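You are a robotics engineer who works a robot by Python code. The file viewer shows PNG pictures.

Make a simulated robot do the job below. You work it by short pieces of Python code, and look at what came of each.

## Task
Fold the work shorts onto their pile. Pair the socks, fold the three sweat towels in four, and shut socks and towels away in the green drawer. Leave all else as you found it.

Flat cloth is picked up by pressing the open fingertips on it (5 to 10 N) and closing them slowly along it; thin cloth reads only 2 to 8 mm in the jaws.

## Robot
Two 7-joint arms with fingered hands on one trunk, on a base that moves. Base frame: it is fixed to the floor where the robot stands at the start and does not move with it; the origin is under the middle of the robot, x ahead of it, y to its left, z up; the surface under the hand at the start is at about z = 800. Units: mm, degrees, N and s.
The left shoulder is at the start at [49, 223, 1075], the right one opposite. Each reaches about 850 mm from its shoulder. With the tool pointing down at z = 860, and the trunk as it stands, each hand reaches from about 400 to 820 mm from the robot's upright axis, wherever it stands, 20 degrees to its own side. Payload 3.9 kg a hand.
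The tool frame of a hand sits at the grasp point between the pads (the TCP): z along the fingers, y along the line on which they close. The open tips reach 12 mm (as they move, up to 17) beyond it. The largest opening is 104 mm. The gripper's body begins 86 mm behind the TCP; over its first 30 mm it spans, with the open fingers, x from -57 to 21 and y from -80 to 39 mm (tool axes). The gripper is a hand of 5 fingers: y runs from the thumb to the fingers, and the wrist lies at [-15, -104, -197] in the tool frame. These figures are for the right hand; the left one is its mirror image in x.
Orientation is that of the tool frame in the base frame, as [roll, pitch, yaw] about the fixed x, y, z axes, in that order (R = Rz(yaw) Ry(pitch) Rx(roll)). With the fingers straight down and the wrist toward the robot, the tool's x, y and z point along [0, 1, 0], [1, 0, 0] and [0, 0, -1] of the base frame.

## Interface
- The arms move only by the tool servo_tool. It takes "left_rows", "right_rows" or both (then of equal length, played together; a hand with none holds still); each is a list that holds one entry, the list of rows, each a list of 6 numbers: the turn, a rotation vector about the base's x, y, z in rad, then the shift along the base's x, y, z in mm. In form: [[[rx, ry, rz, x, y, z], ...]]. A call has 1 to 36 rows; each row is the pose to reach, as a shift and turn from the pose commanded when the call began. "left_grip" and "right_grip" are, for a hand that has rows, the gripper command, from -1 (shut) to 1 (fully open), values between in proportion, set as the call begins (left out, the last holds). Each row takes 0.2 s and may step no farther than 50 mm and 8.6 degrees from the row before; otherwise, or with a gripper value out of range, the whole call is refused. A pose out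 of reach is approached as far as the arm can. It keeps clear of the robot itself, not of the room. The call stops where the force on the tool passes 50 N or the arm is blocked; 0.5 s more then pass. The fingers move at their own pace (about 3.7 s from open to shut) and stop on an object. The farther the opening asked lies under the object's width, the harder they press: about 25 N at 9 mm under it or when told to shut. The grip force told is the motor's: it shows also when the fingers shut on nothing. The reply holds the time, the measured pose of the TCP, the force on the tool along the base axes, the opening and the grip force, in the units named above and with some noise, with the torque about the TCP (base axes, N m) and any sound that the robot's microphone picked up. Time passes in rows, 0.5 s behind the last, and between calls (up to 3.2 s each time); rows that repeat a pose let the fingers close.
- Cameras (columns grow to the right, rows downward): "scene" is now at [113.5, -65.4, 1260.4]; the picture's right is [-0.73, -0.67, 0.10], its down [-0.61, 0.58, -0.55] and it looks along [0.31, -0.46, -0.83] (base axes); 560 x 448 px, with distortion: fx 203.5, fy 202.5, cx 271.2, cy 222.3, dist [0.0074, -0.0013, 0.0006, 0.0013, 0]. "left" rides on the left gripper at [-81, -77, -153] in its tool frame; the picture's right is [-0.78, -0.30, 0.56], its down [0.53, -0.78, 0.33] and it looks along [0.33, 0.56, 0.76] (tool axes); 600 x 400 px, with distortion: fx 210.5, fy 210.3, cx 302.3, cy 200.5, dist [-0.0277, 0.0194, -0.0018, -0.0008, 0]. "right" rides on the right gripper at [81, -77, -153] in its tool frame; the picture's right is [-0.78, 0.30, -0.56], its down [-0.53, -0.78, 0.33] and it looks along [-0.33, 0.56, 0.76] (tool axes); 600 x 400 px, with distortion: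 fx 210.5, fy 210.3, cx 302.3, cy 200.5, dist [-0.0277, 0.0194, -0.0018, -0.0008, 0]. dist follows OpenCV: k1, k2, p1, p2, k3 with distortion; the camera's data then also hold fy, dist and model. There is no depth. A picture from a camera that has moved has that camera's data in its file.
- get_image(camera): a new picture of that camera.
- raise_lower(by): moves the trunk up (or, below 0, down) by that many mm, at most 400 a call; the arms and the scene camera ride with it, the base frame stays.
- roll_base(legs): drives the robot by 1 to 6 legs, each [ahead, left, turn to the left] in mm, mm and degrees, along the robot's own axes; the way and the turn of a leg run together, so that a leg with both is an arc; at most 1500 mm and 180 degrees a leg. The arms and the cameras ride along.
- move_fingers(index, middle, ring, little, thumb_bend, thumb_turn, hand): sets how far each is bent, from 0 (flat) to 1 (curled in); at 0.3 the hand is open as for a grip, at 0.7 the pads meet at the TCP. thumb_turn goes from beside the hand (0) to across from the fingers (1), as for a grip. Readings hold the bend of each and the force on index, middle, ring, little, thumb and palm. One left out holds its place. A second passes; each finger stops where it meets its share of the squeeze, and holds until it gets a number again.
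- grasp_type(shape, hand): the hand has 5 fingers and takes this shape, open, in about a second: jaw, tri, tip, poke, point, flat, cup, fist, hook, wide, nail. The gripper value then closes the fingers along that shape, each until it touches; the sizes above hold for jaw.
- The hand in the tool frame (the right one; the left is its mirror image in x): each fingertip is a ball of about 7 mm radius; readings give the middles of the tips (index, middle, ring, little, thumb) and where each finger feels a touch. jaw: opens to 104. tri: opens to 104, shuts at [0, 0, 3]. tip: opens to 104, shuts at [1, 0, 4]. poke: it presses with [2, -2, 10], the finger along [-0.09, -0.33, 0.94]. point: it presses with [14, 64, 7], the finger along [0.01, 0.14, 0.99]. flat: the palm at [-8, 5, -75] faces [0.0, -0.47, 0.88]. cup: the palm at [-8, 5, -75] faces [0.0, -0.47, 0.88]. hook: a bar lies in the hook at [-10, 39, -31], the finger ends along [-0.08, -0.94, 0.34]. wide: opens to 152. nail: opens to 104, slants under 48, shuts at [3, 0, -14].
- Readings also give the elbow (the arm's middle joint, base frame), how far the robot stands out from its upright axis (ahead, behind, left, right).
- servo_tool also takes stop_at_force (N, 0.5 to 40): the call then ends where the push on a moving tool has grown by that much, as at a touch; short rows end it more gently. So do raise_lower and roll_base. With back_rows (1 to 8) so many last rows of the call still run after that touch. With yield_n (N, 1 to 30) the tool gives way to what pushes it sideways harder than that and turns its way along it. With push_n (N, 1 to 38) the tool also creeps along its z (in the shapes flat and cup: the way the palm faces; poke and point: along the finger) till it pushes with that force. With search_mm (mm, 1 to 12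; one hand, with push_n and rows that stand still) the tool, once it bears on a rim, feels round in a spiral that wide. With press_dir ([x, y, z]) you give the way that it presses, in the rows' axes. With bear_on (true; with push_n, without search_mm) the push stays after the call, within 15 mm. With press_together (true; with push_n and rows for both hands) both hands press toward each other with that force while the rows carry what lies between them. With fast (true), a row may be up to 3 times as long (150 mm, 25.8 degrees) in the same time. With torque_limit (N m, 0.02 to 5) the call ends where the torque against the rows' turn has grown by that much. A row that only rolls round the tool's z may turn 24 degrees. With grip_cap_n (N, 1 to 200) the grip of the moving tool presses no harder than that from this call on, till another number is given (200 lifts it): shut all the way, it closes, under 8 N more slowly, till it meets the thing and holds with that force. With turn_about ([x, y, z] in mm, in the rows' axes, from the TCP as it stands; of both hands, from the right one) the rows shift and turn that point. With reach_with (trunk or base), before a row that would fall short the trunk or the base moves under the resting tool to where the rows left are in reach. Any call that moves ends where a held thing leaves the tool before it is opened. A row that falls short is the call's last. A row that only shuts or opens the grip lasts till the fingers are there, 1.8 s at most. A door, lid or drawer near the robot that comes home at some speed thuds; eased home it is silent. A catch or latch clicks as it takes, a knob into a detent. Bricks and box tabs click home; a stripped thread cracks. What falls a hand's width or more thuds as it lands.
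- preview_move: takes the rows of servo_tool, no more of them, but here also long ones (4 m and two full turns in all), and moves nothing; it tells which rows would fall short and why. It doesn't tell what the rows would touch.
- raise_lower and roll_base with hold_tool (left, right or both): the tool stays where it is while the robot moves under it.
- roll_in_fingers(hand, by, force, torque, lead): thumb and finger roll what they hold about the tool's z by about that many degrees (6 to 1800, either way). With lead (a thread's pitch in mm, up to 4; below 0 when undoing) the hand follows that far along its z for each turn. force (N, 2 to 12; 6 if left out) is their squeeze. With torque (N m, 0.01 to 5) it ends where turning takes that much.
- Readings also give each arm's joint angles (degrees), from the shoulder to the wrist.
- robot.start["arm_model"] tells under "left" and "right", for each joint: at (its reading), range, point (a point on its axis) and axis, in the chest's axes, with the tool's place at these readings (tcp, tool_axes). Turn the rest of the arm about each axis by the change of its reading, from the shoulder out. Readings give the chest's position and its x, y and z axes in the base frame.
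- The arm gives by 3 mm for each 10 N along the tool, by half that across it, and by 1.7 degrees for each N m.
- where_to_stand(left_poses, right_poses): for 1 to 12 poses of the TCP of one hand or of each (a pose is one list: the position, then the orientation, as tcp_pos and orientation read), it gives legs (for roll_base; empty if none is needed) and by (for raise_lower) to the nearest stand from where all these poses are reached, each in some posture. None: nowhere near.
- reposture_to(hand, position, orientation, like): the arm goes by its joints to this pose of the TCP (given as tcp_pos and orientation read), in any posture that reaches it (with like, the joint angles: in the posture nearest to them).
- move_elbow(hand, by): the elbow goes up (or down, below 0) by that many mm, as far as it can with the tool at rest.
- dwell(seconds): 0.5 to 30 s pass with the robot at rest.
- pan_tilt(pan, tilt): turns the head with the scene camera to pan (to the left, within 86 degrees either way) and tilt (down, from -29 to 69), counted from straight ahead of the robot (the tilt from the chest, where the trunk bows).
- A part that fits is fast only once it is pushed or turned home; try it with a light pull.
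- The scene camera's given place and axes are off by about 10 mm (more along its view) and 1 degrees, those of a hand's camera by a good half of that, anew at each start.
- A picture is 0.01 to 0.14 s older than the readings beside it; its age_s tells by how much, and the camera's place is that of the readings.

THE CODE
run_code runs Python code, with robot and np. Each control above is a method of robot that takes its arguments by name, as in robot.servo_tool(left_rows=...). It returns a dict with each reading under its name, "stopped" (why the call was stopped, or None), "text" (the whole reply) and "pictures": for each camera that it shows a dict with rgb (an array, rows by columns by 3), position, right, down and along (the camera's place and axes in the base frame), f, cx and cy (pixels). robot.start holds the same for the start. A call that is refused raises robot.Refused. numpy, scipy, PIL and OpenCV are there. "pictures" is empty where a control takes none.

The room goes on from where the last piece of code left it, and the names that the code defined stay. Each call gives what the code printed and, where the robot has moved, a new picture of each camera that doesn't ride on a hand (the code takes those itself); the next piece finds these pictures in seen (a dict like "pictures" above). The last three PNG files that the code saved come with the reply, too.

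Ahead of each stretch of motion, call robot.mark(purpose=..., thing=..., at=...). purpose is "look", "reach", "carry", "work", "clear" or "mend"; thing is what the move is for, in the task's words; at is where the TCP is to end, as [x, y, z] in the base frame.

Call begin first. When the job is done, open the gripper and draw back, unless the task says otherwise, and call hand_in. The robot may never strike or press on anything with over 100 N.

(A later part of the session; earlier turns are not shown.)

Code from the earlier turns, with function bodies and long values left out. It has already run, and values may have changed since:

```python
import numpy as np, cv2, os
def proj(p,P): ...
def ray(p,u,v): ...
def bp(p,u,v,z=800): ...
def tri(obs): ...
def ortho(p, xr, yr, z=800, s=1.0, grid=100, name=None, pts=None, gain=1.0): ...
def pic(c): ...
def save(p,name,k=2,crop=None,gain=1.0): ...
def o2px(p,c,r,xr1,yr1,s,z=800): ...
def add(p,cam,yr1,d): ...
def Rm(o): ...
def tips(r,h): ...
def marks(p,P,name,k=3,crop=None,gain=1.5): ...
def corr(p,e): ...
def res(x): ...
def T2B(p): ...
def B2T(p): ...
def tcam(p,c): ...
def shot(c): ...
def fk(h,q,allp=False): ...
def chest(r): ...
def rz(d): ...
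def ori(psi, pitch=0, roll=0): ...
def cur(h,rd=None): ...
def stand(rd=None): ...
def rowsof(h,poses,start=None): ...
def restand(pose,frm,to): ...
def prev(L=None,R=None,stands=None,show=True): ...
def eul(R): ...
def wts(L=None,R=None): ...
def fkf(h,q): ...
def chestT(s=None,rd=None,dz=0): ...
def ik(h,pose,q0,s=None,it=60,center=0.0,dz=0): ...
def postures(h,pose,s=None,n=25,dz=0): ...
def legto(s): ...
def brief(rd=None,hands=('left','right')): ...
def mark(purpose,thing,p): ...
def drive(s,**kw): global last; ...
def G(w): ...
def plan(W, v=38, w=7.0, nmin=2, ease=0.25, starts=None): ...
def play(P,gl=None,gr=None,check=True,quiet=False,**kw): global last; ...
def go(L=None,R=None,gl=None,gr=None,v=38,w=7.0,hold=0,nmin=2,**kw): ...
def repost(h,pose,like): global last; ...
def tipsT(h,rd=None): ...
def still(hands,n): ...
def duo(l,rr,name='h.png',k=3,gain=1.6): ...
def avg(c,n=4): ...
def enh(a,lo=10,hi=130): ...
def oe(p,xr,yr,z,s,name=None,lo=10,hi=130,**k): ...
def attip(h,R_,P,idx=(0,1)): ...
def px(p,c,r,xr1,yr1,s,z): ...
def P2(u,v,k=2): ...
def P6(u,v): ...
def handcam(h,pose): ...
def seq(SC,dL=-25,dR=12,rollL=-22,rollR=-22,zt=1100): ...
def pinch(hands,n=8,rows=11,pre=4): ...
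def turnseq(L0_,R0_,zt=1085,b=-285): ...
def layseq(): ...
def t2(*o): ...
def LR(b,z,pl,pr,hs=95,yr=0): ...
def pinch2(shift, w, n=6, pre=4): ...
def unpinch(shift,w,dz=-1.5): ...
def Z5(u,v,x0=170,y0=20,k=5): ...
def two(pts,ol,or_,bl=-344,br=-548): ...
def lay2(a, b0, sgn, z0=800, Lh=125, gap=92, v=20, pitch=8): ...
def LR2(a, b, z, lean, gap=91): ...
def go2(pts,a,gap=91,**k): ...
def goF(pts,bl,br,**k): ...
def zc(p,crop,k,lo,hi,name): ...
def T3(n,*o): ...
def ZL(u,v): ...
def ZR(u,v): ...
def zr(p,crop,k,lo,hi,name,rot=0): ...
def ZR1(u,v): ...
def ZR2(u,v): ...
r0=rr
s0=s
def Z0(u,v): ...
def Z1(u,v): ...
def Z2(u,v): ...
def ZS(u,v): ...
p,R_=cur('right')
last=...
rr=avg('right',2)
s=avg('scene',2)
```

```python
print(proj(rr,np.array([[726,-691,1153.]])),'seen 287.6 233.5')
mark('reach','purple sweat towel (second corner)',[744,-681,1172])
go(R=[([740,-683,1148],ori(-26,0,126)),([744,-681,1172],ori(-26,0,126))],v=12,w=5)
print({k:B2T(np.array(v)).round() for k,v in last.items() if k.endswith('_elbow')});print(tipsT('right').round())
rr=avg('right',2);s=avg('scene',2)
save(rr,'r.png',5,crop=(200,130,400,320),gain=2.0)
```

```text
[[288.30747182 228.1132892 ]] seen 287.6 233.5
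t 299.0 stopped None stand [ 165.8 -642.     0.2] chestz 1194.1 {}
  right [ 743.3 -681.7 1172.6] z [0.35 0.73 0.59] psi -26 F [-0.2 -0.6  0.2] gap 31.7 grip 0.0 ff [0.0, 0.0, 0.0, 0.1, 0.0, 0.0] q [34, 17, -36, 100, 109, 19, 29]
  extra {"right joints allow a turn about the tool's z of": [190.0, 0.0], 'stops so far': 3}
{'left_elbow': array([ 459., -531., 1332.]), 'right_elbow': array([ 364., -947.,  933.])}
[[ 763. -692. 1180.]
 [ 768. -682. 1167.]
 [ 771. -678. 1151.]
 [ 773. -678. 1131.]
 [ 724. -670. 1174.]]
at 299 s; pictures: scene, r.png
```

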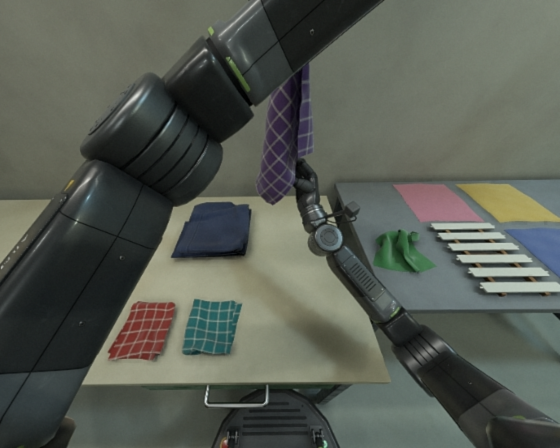

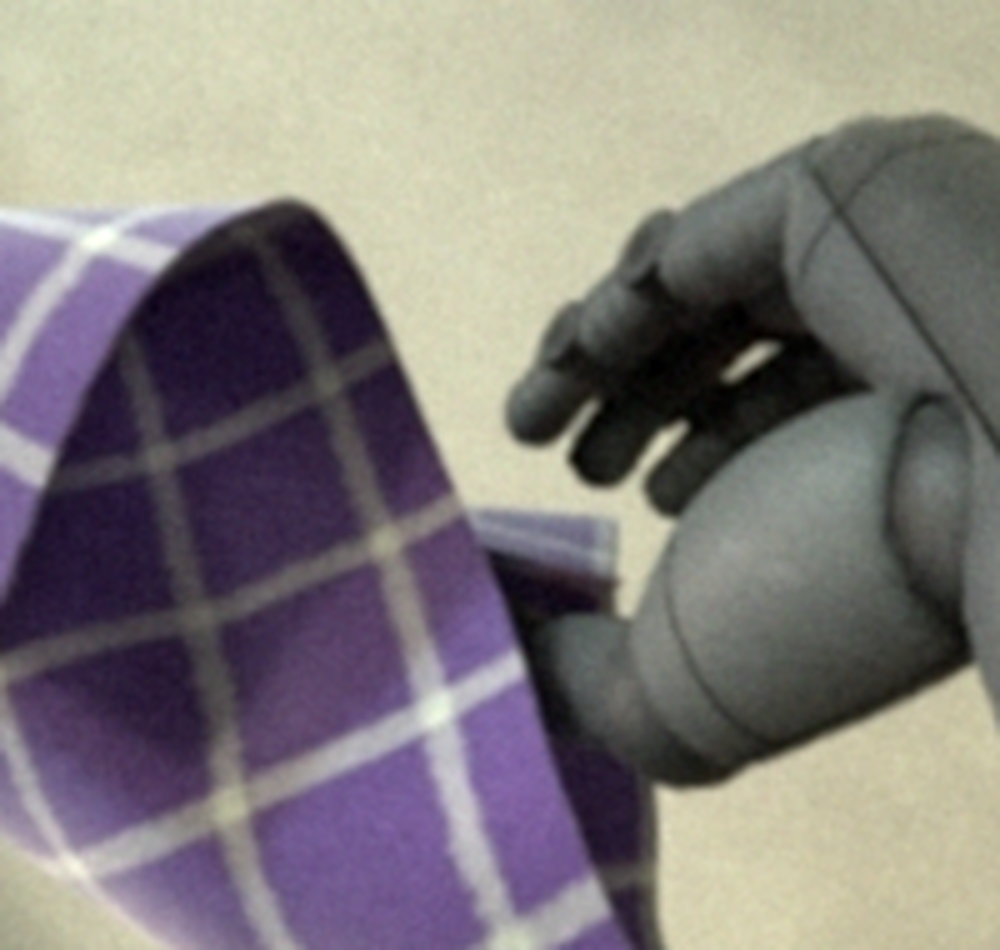

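```python
rr=avg('right',6)
save(rr,'r.png',12,crop=(280,200,350,280),gain=2.6)
d=ray(rr,323.5,246);print([(rr['position']+d*(z-rr['position'][2])/d[2]).round().tolist() for z in (1150,1152,1154,1156)])
print(proj(rr,np.array([[726,-691,1153.],[730,-684,1153],[735,-679,1153],[779,-664,1160],[743,-682,1173]])).round(1))
print([(rr['position']+d*(a-rr['position'][0])/d[0]).round().tolist() for a in (720,725,730,735)])
```

```text
[[538.0, -847.0, 1150.0], [593.0, -802.0, 1152.0], [647.0, -756.0, 1154.0], [702.0, -711.0, 1156.0]]
[[328.4 247.1]
 [327.6 250.5]
 [327.5 251.1]
 [325.3 233.2]
 [307.5 236.6]]
[[720.0, -696.0, 1157.0], [725.0, -692.0, 1157.0], [730.0, -687.0, 1157.0], [735.0, -683.0, 1157.0]]
at 301 s; pictures: r.png
```

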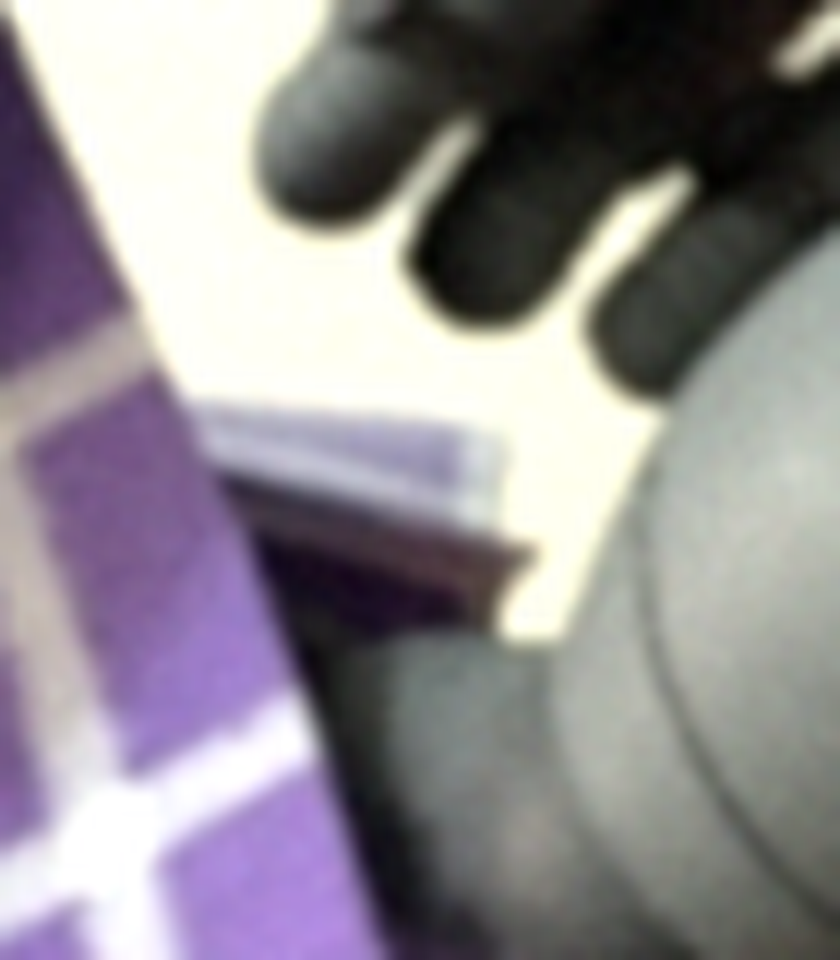

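```python
p,R_=cur('right')
play({'right':[(p+np.array([5,2,3])*min(1,(i+1)/3),R_) for i in range(8)]},gr=-1,check=False)
rr=avg('right',2);save(rr,'r.png',5,crop=(200,130,400,320),gain=2.2)
WL=[([718,-610,1385],ori(-15,42,12)),([710,-588,1303],ori(-50,38,12)),([700,-614,1190],ori(-80,30,10))]
WR=[([738,-722,1182],ori(-18,0,92)),([720,-788,1186],ori(-8,0,58)),([700,-853,1190],ori(0,0,28))]
prev(L=WL,R=WR)
q=np.array(last['right_joint angles'],float)
P=plan({'left':WL,'right':WR},30,6,2)
for i,w in enumerate(P['right']):
    q,e,m,el=ik('right',w,q)
    if i%2==0: print(i,q.round(),round(e),el.round(),(w[0]+w[1]@[-15,-104,-197]).round(),round(np.linalg.norm(w[0]-P['left'][i][0])))
print(np.linalg.norm(cur('left')[0]-cur('right')[0]))
```

```text
t 302.8 stopped None stand [ 165.8 -642.     0.2] chestz 1194.1 {}
  right [ 748.7 -679.7 1175.5] z [0.35 0.73 0.59] psi -26 F [-0.5 -0.9  0.5] gap 0.0 grip 25.2 ff [0.1, 0.0, 0.1, 0.0, 0.0, 0.0] q [34, 16, -36, 99, 110, 18, 29]
  extra {'left_mean force': [2.24, 0.24, -0.33], 'right_mean force': [-0.6, -0.73, 0.36], "right joints allow a turn about the tool's z of": [190.0, 0.0], 'stops so far': 3}
every row is in reach
left fingertips at the last pose, as now bent (base frame): [[557.0, -748.0, 1187.0], [575.0, -745.0, 1189.0], [590.0, -740.0, 1193.0], [603.0, -733.0, 1207.0], [562.0, -740.0, 1187.0]]
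right fingertips at the last pose, as now bent (base frame): [[520.0, -968.0, 1190.0], [516.0, -980.0, 1184.0], [511.0, -998.0, 1178.0], [509.0, -1017.0, 1182.0], [507.0, -972.0, 1188.0]]
0 [ 36.  19. -38. 100. 115.  19.  26.] 0 [ 372. -960.  943.] [ 588. -776. 1053.] 245
2 [ 46.  33. -49. 105. 139.  23.  13.] 0 [  389. -1031.  1001.] [ 582. -812. 1084.] 239
4 [ 62.  46. -64. 108. 160.  23.   4.] 0 [  395. -1089.  1083.] [ 579. -852. 1126.] 235
6 [ 96.  54. -99. 109. 164.  20.  16.] 0 [  389. -1119.  1206.] [ 579. -885. 1171.] 232
8 [ 122.   53. -126.  108.  164.    9.   23.] 0 [  369. -1117.  1289.] [ 584. -916. 1214.] 230
10 [ 138.   49. -141.  104.  164.   -3.   24.] 0 [  349. -1103.  1345.] [ 589. -939. 1257.] 231
12 [ 145.   46. -147.  101.  151.  -15.   33.] 1 [  336. -1092.  1373.] [ 594. -953. 1296.] 233
14 [ 148.   45. -147.   98.  140.  -26.   36.] 0 [  327. -1089.  1384.] [ 596. -959. 1329.] 234
16 [ 150.   44. -147.   96.  135.  -34.   34.] 0 [  323. -1084.  1393.] [ 596. -959. 1353.] 238
246.6934535004932
at 303 s; pictures: scene, r.png
```

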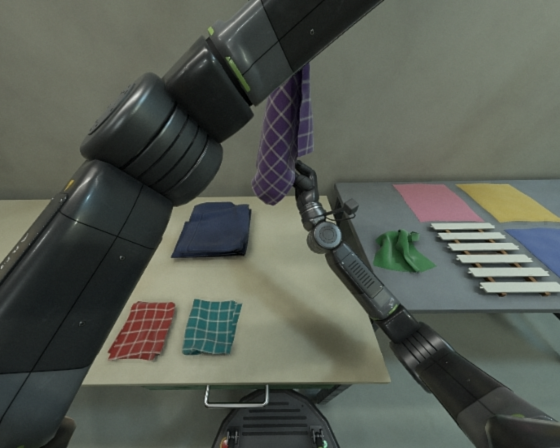

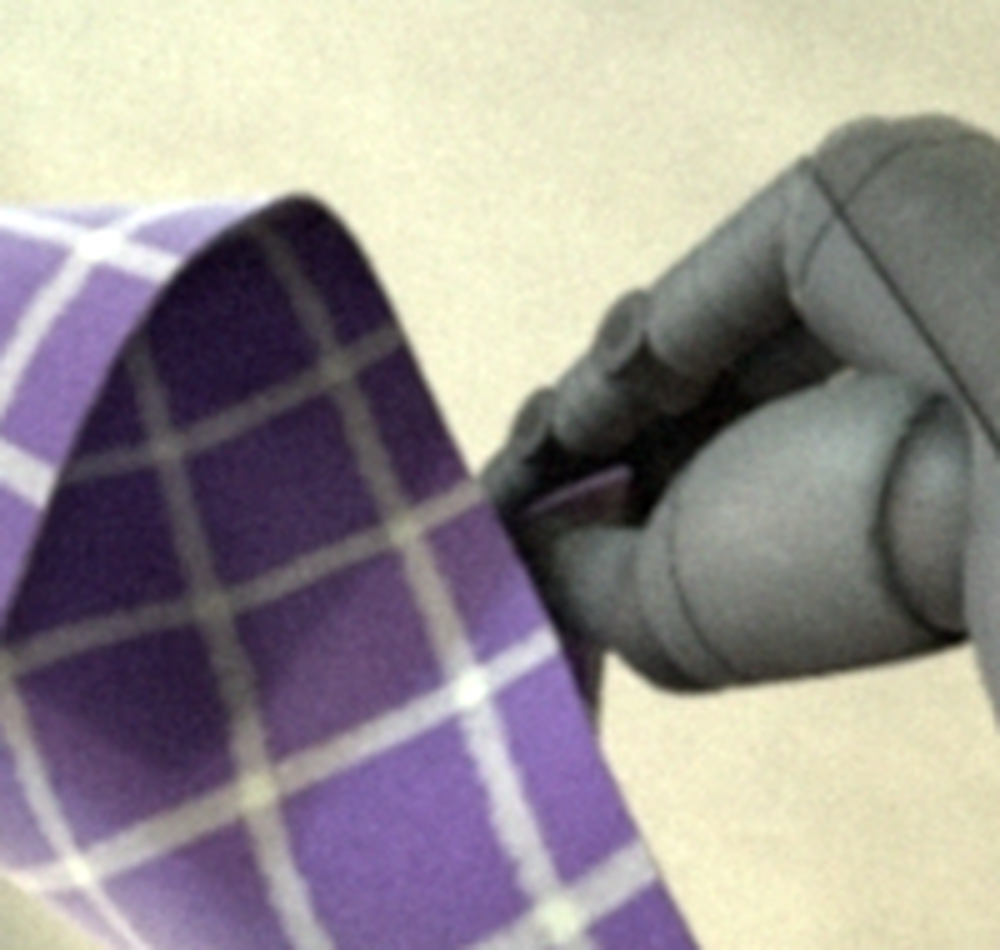

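```python
WL=[([718,-610,1380],ori(-15,42,12)),([705,-588,1285],ori(-50,38,12)),([690,-612,1150],ori(-80,30,10))]
WR=[([738,-722,1176],ori(-18,0,92)),([715,-790,1166],ori(-8,0,58)),([690,-853,1150],ori(0,0,28))]
mark('work','purple sweat towel (spread)',WR[-1][0])
go(L=WL,R=WR,v=30,w=6)
print({k:B2T(np.array(v)).round() for k,v in last.items() if k.endswith('_elbow')})
l=avg('left',2);rr=avg('right',2);s=avg('scene',2)
save(l,'l.png',2,gain=1.6);save(rr,'r.png',2,gain=1.8);save(s,'s.png',4,crop=(200,90,420,310),gain=1.6)
```

```text
t 307.9 stopped None stand [ 165.8 -642.     0.2] chestz 1194.7 {}
  left [ 689.1 -611.5 1150.1] z [ 0.26 -0.45 -0.85] psi -80 F [ 1.3 -0.8 -0.2] gap 0.0 grip 11.2 ff [0.1, 0.0, 0.1, 0.0, 0.0, 0.0] q [71, 34, -45, 94, 97, -59, -31]
  right [ 690.4 -852.4 1150.6] z [ 0.    0.47 -0.88] psi 0 F [-0.2  0.8  0.1] gap 0.0 grip 24.5 ff [0.0, 0.0, 0.0, 0.0, 0.0, 0.1] q [146, 50, -142, 101, 119, -34, 43]
  extra {"left joints allow a turn about the tool's z of": [140.0, -190.0], "right joints allow a turn about the tool's z of": [140.0, -130.0], 'stops so far': 3}
{'left_elbow': array([ 451., -248., 1111.]), 'right_elbow': array([  324., -1107.,  1364.])}
at 308 s; pictures: scene, l.png, r.png, s.png
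```

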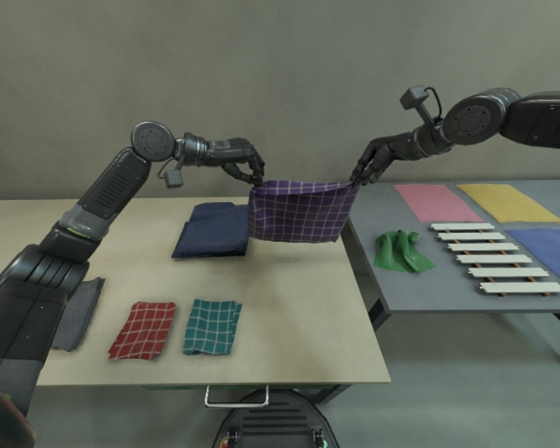

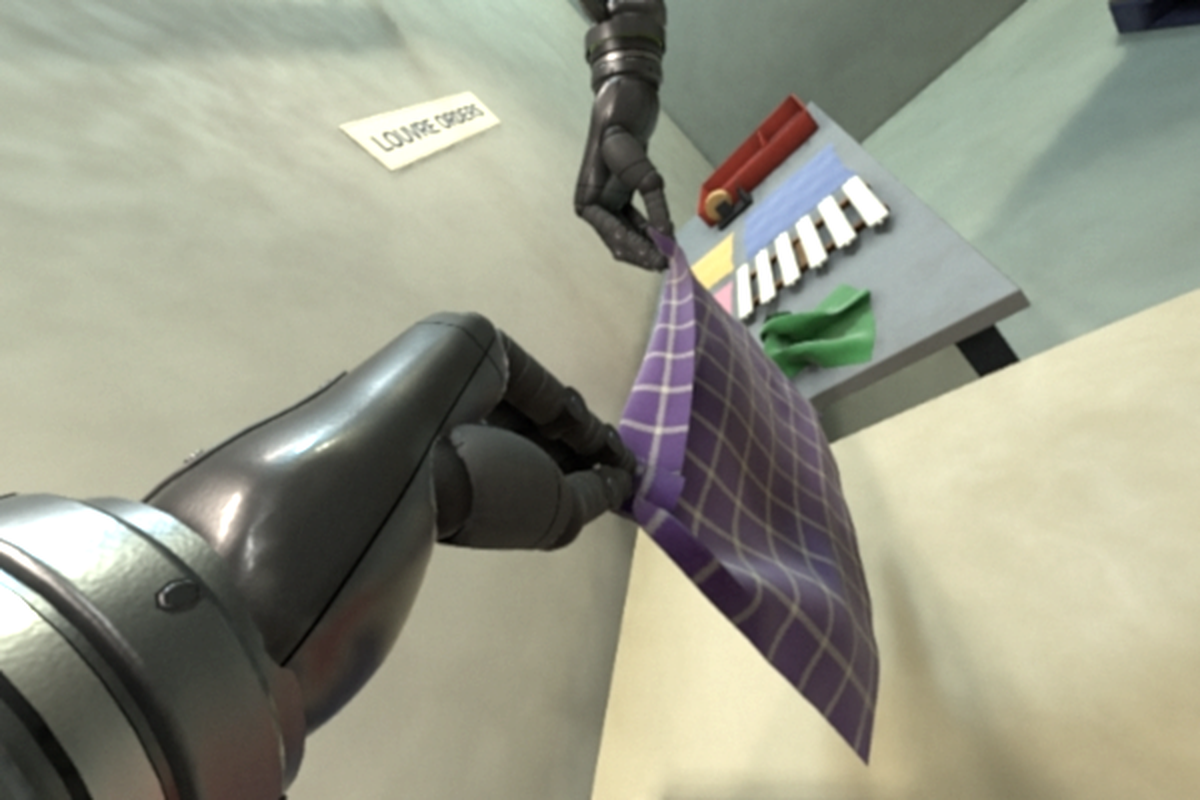

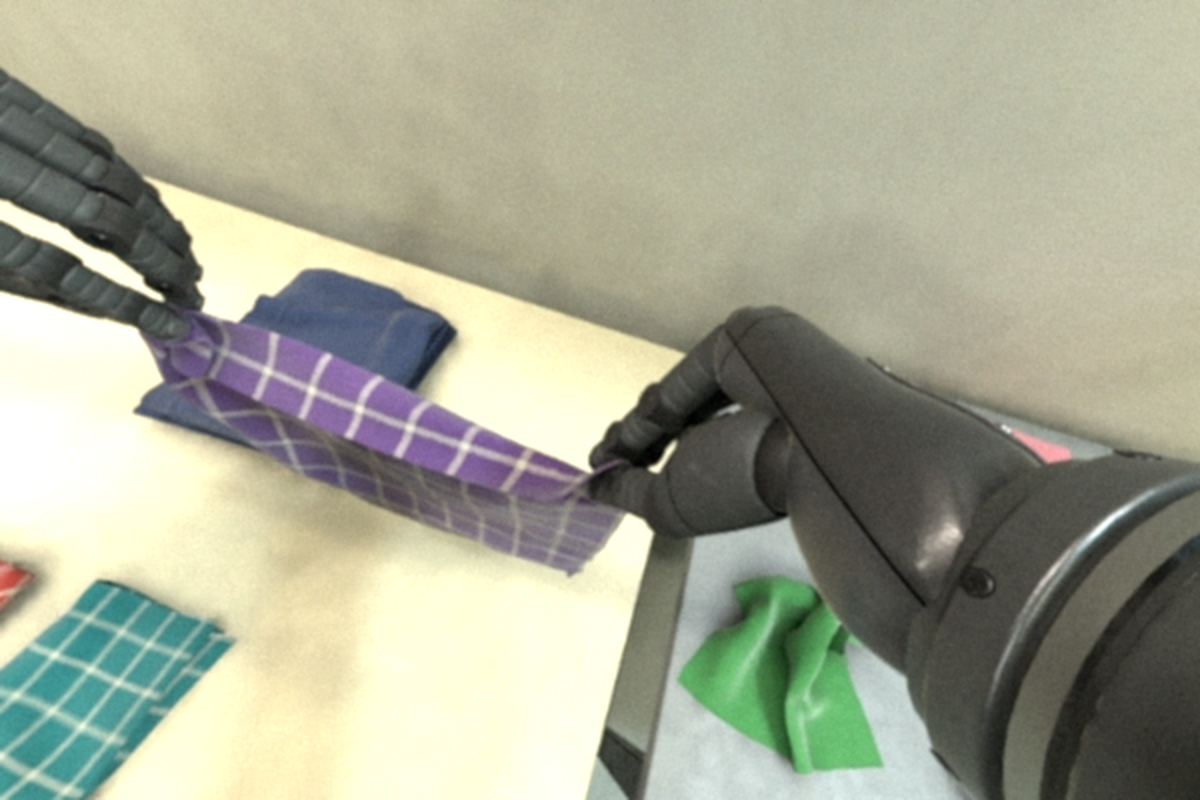

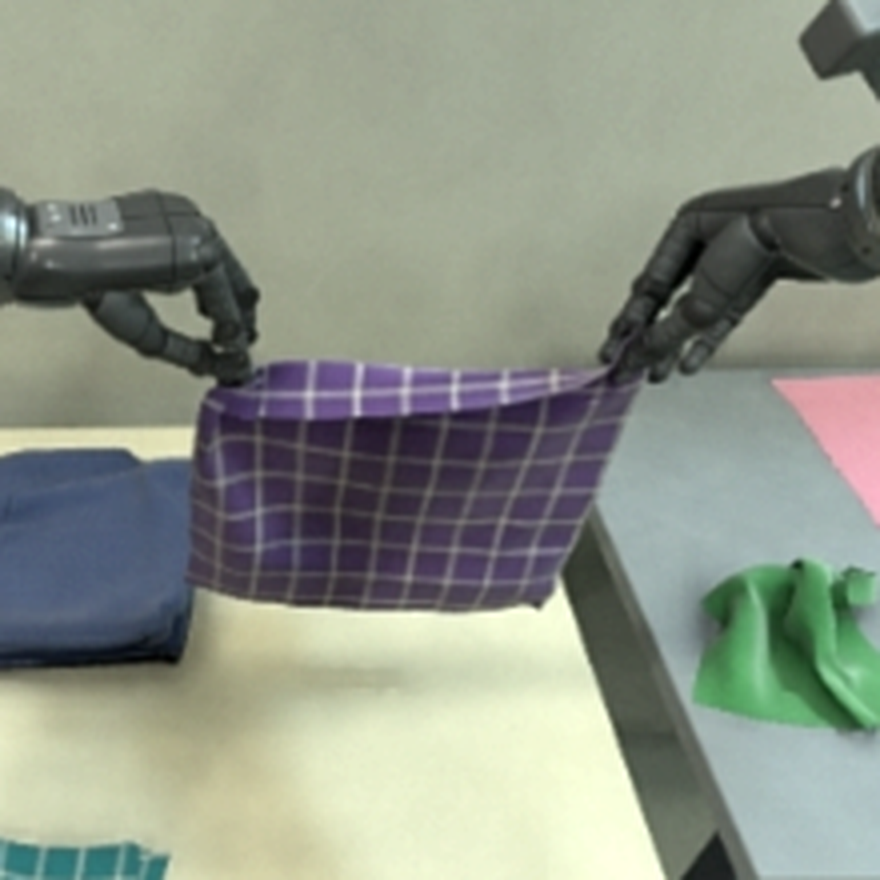

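```python
WL=[([620,-617,1160],ori(-82,24,5)),([555,-620,1168],ori(-85,20,0))]
WR=[([620,-859,1160],ori(2,-3,28)),([555,-863,1168],ori(4,-6,28))]
prev(L=WL,R=WR)
for q in [(l,868,765),]: pass
mark('carry','purple sweat towel (lay flat)',[555,-863,1058])
go(L=WL,R=WR,v=18,w=6)
last=robot.raise_lower(by=-110);brief()
print({k:B2T(np.array(v)).round() for k,v in last.items() if k.endswith('_elbow')})
l=avg('left',1);rr=avg('right',1);s=avg('scene',1)
save(l,'l.png',2,gain=1.6);save(rr,'r.png',2,gain=1.8)
```

```text
every row is in reach
left fingertips at the last pose, as now bent (base frame): [[412.0, -724.0, 1165.0], [431.0, -725.0, 1163.0], [448.0, -722.0, 1167.0], [463.0, -721.0, 1180.0], [419.0, -718.0, 1165.0]]
right fingertips at the last pose, as now bent (base frame): [[374.0, -949.0, 1167.0], [370.0, -962.0, 1161.0], [367.0, -980.0, 1156.0], [367.0, -999.0, 1159.0], [363.0, -953.0, 1167.0]]
t 311.7 stopped None stand [ 165.8 -642.     0.2] chestz 1193.6 {}
  left [ 555.  -620.7 1168.6] z [ 0.03 -0.34 -0.94] psi -85 F [ 0.4 -0.9 -0.2] gap 0.0 grip 11.4 ff [0.1, 0.0, 0.1, 0.0, 0.0, 0.0] q [77, 37, -46, 110, 105, -71, -13]
  right [ 554.4 -862.6 1168.4] z [-0.12  0.46 -0.88] psi 4 F [-0.3  0.8  0.1] gap 0.0 grip 25.6 ff [0.0, 0.1, 0.0, 0.0, 0.1, 0.0] q [145, 73, -120, 121, 109, -62, 54]
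  extra {"left joints allow a turn about the tool's z of": [160.0, -210.0], "right joints allow a turn about the tool's z of": [150.0, -190.0], 'stops so far': 3}
t 313.6 stopped None stand [ 165.8 -642.     0.2] chestz 1082.2 {}
  left [ 553.4 -620.4 1059.9] z [ 0.03 -0.34 -0.94] psi -85 F [ 0.4 -1.4  0. ] gap 0.0 grip 11.4 ff [0.0, 0.0, 0.0, 0.0, 0.0, 0.0] q [77, 32, -35, 117, 99, -79, -6]
  right [ 553.2 -862.7 1058.9] z [-0.12  0.46 -0.88] psi 4 F [-0.   0.6 -0.4] gap 0.0 grip 24.3 ff [0.0, 0.1, 0.1, 0.0, 0.0, 0.1] q [98, 76, -56, 126, 102, -79, 61]
  extra {'stops so far': 3}
{'left_elbow': array([ 484., -254.,  992.]), 'right_elbow': array([  307., -1178.,  1090.])}
at 314 s; pictures: scene, l.png, r.png
```

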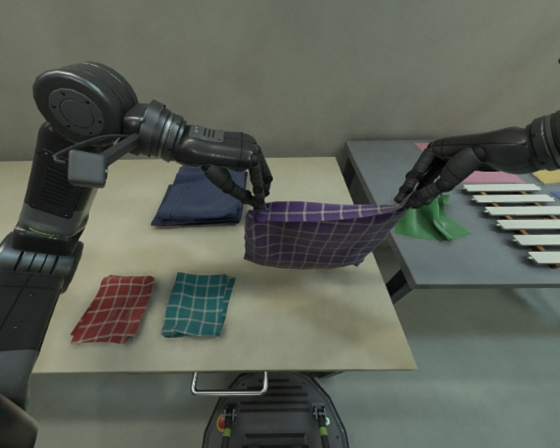

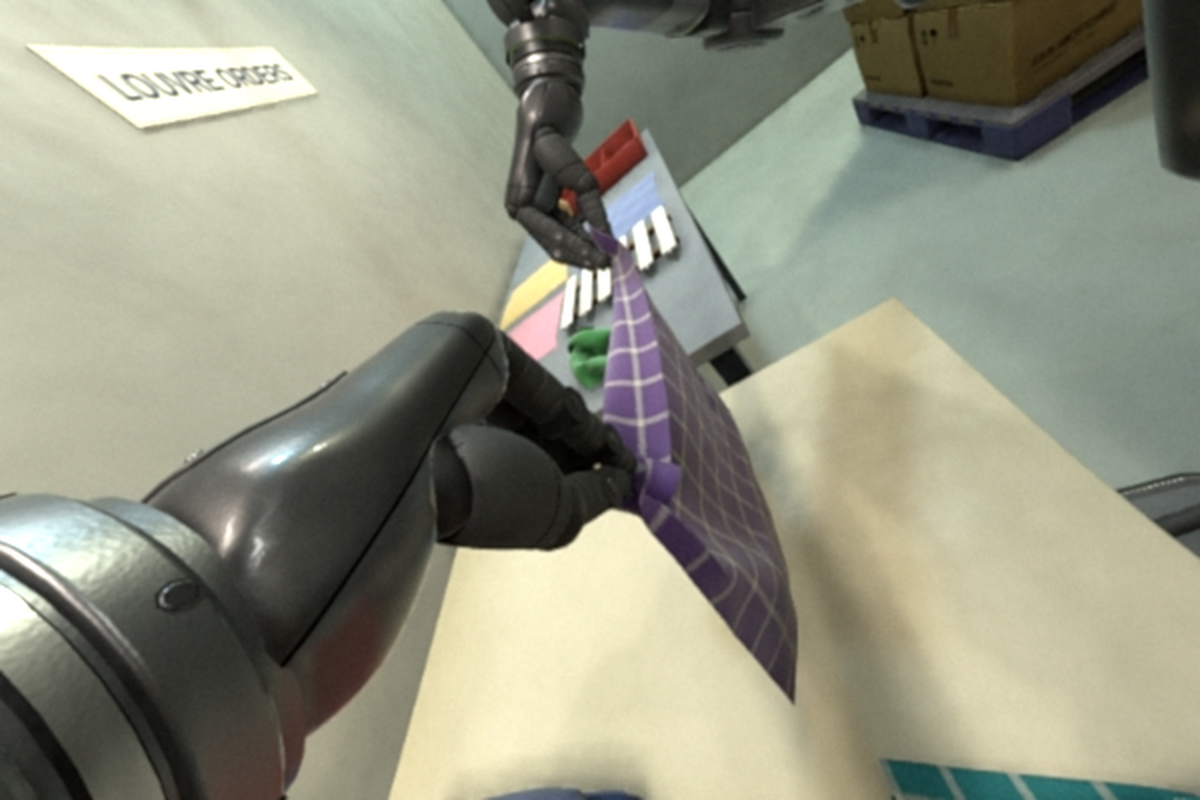

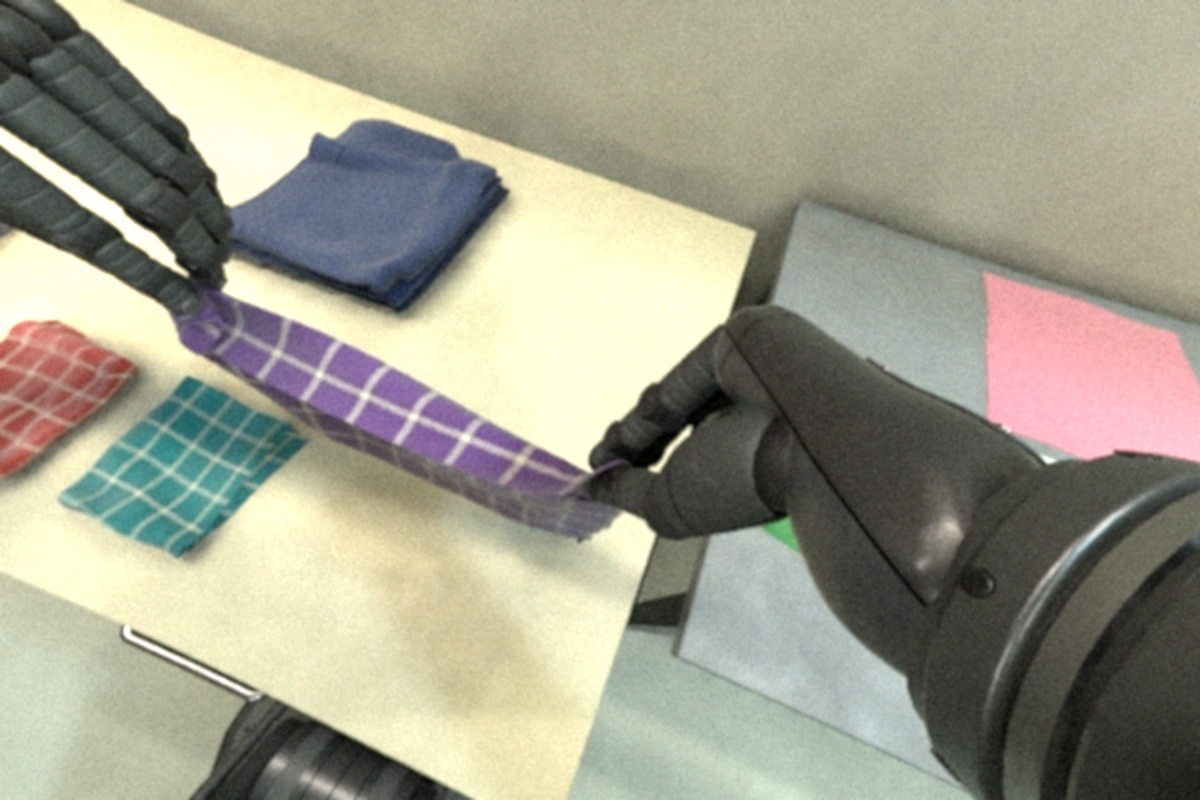

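```python
pts=[(580,1030,0.1),(630,998,.3),(700,945,.55),(775,884,.8),(835,840,1),(860,824,1)]
WL=[([a,-620,z-3*f],ori(-85,20-12*f,-8*f)) for a,z,f in pts]
WR=[([a+12*f,-863,z],ori(4,-6-10*f,28-8*f)) for a,z,f in pts]
prev(L=WL,R=WR)
mark('work','purple sweat towel (lay flat)',WR[-1][0])
go(L=WL,R=WR,v=26)
print({k:B2T(np.array(v)).round() for k,v in last.items() if k.endswith('_elbow')})
l=avg('left',2);rr=avg('right',2);s=avg('scene',2)
save(l,'l.png',2,gain=1.6);save(rr,'r.png',2,gain=1.8);ortho(s,(450,1000),(-950,-500),z=803,s=1.8,name='s.png',gain=1.4)
```

```text
left hand would fall short: row 5, 6 (row 5: the arm is stretched; short by 30.0 mm and 1.0 degrees; the last pose is in reach with the trunk moved by -150.0 mm; with reach_with the robot looks for a place from which the rows are in reach)
left fingertips at the last pose, as now bent (base frame): [[712.0, -784.0, 816.0], [731.0, -785.0, 812.0], [748.0, -783.0, 814.0], [764.0, -785.0, 825.0], [719.0, -778.0, 817.0]]
right fingertips at the last pose, as now bent (base frame): [[686.0, -1013.0, 821.0], [681.0, -1027.0, 817.0], [678.0, -1045.0, 815.0], [679.0, -1063.0, 820.0], [675.0, -1017.0, 823.0]]
NOT MOVED {'left hand would fall short': 'row 13, 14, 15, 16 (row 13: the arm is stretched; short by 4.0 mm and 0.0 degrees; the last pose is in reach with the trunk moved by -150.0 mm; with reach_with the robot looks for a place from which the rows are in reach)'}
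Traceback (most recent call last):
  File "code107", line 6, in <module>
    go(L=WL,R=WR,v=26)
    ~~^^^^^^^^^^^^^^^^
  File "code11", line 38, in go
    return play(P,gl,gr,**kw)
  File "code11", line 27, in play
    if bad: print('NOT MOVED',bad);raise RuntimeError('falls short')
                                   ^^^^^^^^^^^^^^^^^^^^^^^^^^^^^^^^^
RuntimeError: falls short
at 316 s; pictures: scene
```

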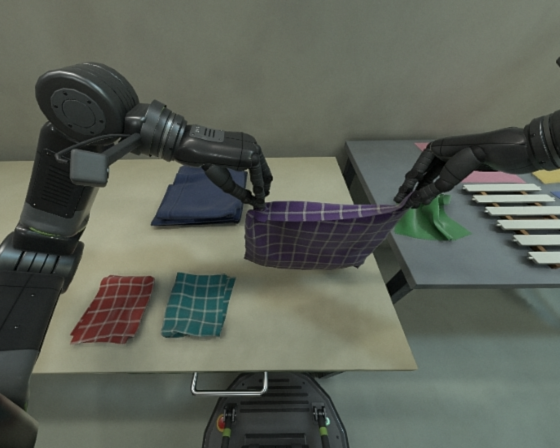

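```python
pts=[(570,1030,0.1),(618,998,.3),(688,945,.55),(762,884,.8),(822,840,1),(846,824,1)]
WL=[([a,-620,z-3*f],ori(-85+8*f,20-10*f,2*f)) for a,z,f in pts]
WR=[([a+22*f,-863+1*f,z],ori(4,-6-10*f,28-8*f)) for a,z,f in pts]
o=prev(L=WL,R=WR)
mark('work','purple sweat towel (lay flat)',WR[-1][0])
go(L=WL,R=WR,v=26)
print({k:B2T(np.array(v)).round() for k,v in last.items() if k.endswith('_elbow')})
l=avg('left',2);rr=avg('right',2);s=avg('scene',2)
save(l,'l.png',2,gain=1.6);save(rr,'r.png',2,gain=1.8);ortho(s,(450,1000),(-950,-500),z=803,s=1.8,name='s.png',gain=1.4)
```

```text
every row is in reach
left fingertips at the last pose, as now bent (base frame): [[700.0, -783.0, 815.0], [719.0, -780.0, 814.0], [735.0, -776.0, 819.0], [749.0, -774.0, 832.0], [706.0, -775.0, 817.0]]
right fingertips at the last pose, as now bent (base frame): [[682.0, -1011.0, 821.0], [677.0, -1025.0, 817.0], [674.0, -1043.0, 815.0], [675.0, -1062.0, 820.0], [672.0, -1015.0, 823.0]]
t 320.2 stopped None stand [ 165.8 -642.     0.2] chestz 1082.8 {}
  left [ 848.2 -619.5  819.7] z [ 0.07 -0.16 -0.98] psi -77 F [ 0.2 -1.1  0.9] gap 0.0 grip 11.3 ff [0.1, 0.1, 0.0, 0.1, 0.0, 0.0] q [80, 5, -46, 32, 86, -70, -66]
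  right [ 869.3 -862.5  823.5] z [-0.29  0.32 -0.9 ] psi 4 F [-0.4  0.4  0.2] gap 0.0 grip 25.3 ff [0.0, 0.0, 0.1, 0.0, 0.1, 0.0] q [87, 22, -68, 32, 85, -68, 10]
  extra {"left joints allow a turn about the tool's z of": [0.0, -140.0], "right joints allow a turn about the tool's z of": [40.0, -10.0], 'stops so far': 3}
{'left_elbow': array([ 529., -406.,  990.]), 'right_elbow': array([ 519., -970., 1029.])}
at 320 s; pictures: scene, l.png, r.png, s.png
```

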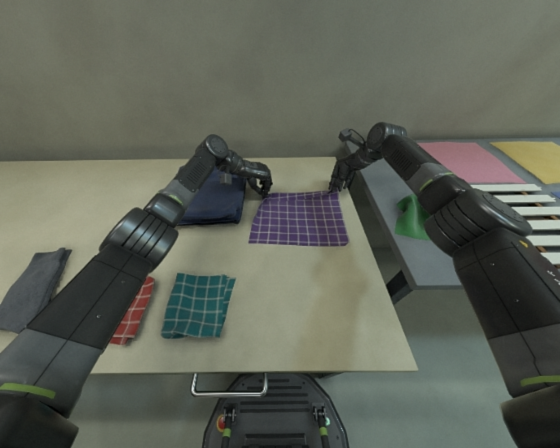

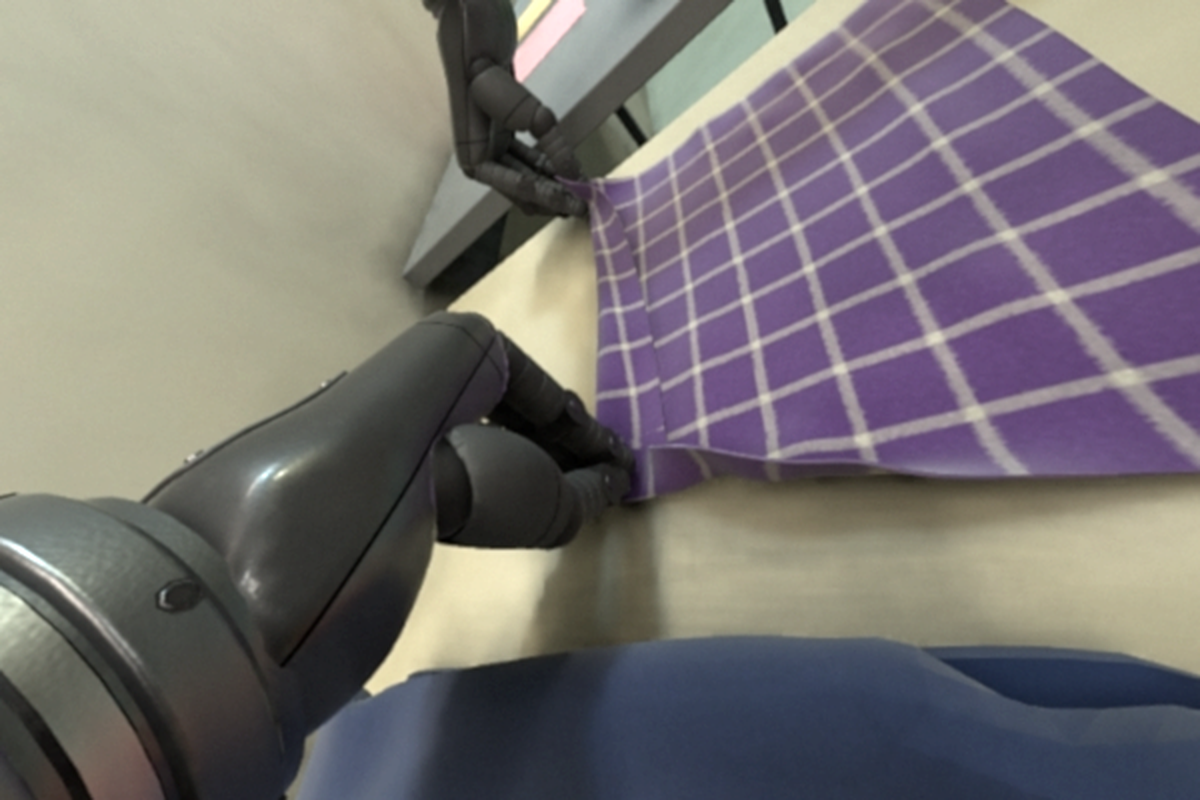

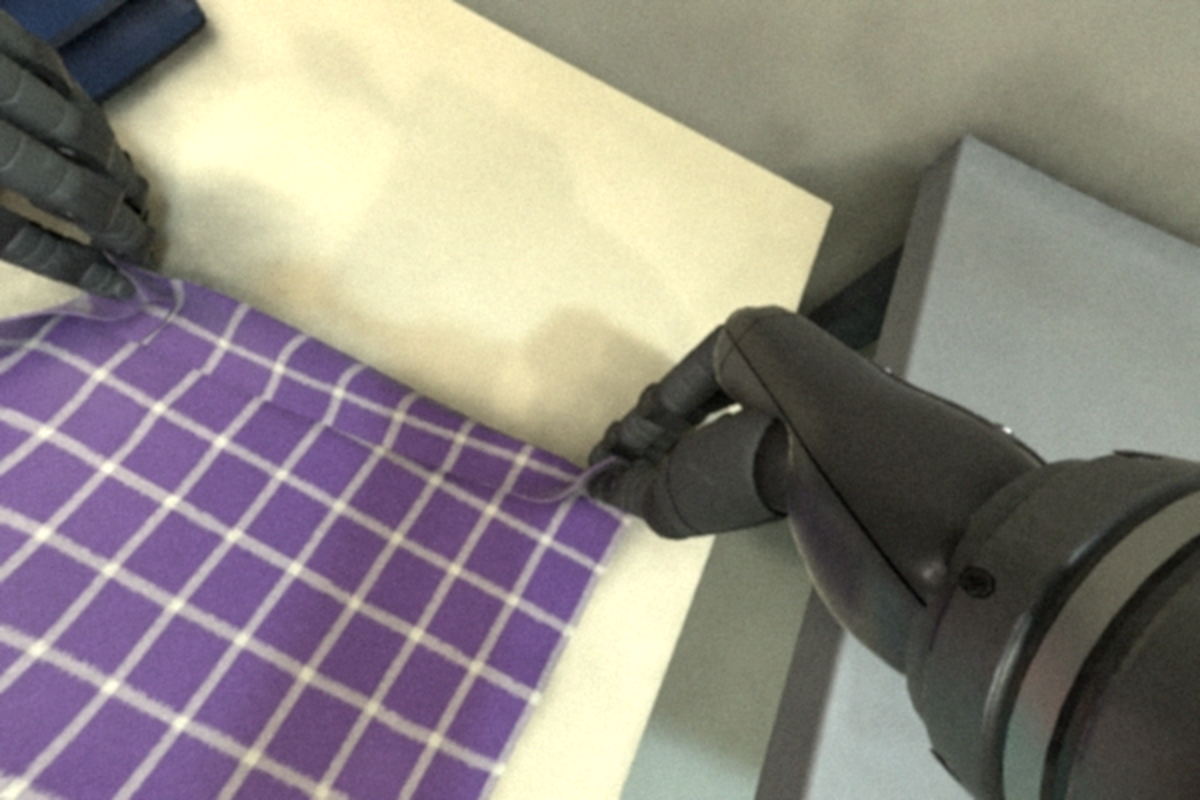

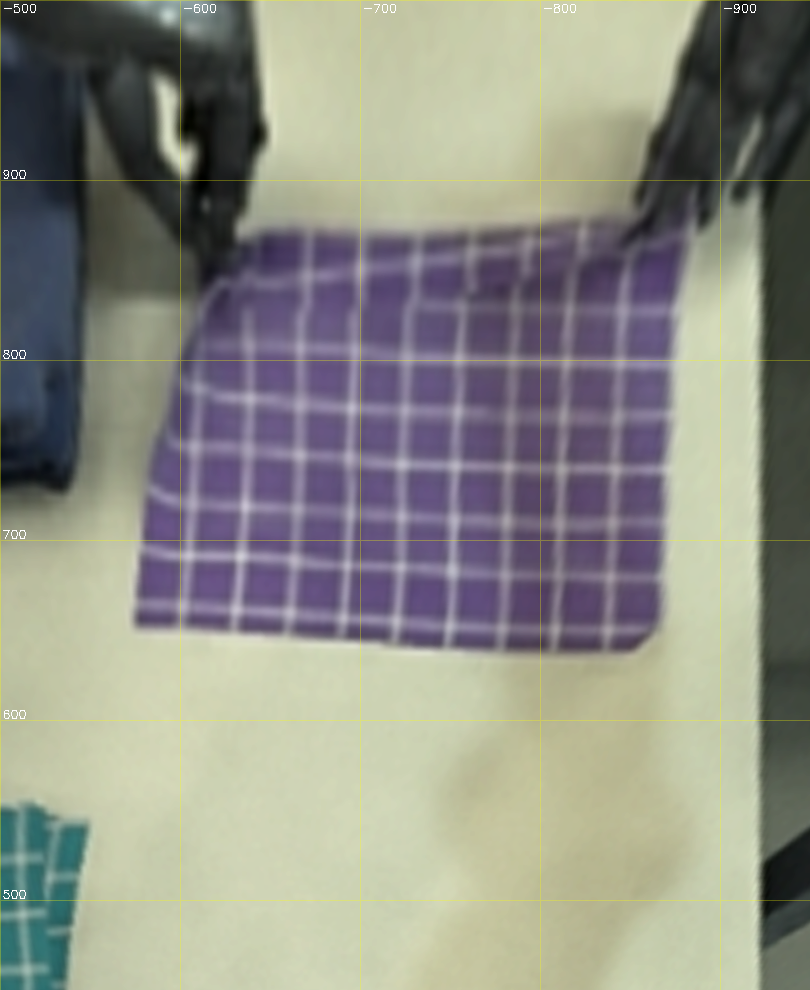

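```python
mark('clear','purple sweat towel',[880,-850,880])
pl,Rl=cur('left');pr,Rr=cur('right')
go(L=[(pl+[0,4,0],Rl)],R=[(pr+[10,0,-2],ori(4,-6,14))],gl=G(32),gr=G(32),nmin=6)
go(L=[(pl+[2,14,6],ori(-72,12,5)),([835,-600,875],ori(-55,18,5))],R=[([905,-868,818],ori(4,8,6)),([895,-850,875],ori(15,15,6))],v=16)
l=avg('left',4);rr=avg('right',4);s=avg('scene',4)
save(l,'l.png',2,gain=1.6);save(rr,'r.png',2,gain=1.8);ortho(s,(550,1000),(-950,-500),z=803,s=1.8,name='s.png',gain=1.4)
```

```text
t 322.8 stopped None stand [ 165.8 -642.     0.2] chestz 1082.7 {}
  left [ 847.9 -616.6  819.3] z [ 0.07 -0.16 -0.98] psi -77 F [ 0.4 -0.4  0. ] gap 31.7 grip 0.1 ff [0.1, 0.0, 0.0, 0.0, 0.0, 0.0] q [79, 6, -46, 32, 86, -70, -66]
  right [ 878.2 -862.6  821.5] z [-0.12  0.24 -0.96] psi 4 F [-0.3 -0.1  0.1] gap 33.4 grip 0.1 ff [0.0, 0.0, 0.1, 0.1, 0.0, 0.0] q [85, 29, -73, 50, 79, -58, 18]
  extra {"left joints allow a turn about the tool's z of": [0.0, -150.0], "right joints allow a turn about the tool's z of": [60.0, -30.0], 'stops so far': 3}
t 325.8 stopped None stand [ 165.8 -642.     0.2] chestz 1081.8 {}
  left [ 834.3 -599.4  874.9] z [ 0.25 -0.21 -0.95] psi -55 F [ 1.1  0.  -0.3] gap 31.7 grip 0.1 ff [0.0, 0.0, 0.0, 0.0, 0.0, 0.0] q [70, 22, -48, 74, 69, -55, -22]
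  right [ 896.3 -848.9  874.8] z [ 0.22  0.17 -0.96] psi 15 F [-0.2  0.1  0.6] gap 33.4 grip 0.0 ff [0.0, 0.0, 0.1, 0.1, 0.0, 0.0] q [86, 37, -75, 67, 69, -41, 19]
  extra {"left joints allow a turn about the tool's z of": [60.0, -160.0], "right joints allow a turn about the tool's z of": [100.0, -50.0], 'stops so far': 3}
at 326 s; pictures: scene, l.png, r.png, s.png
```

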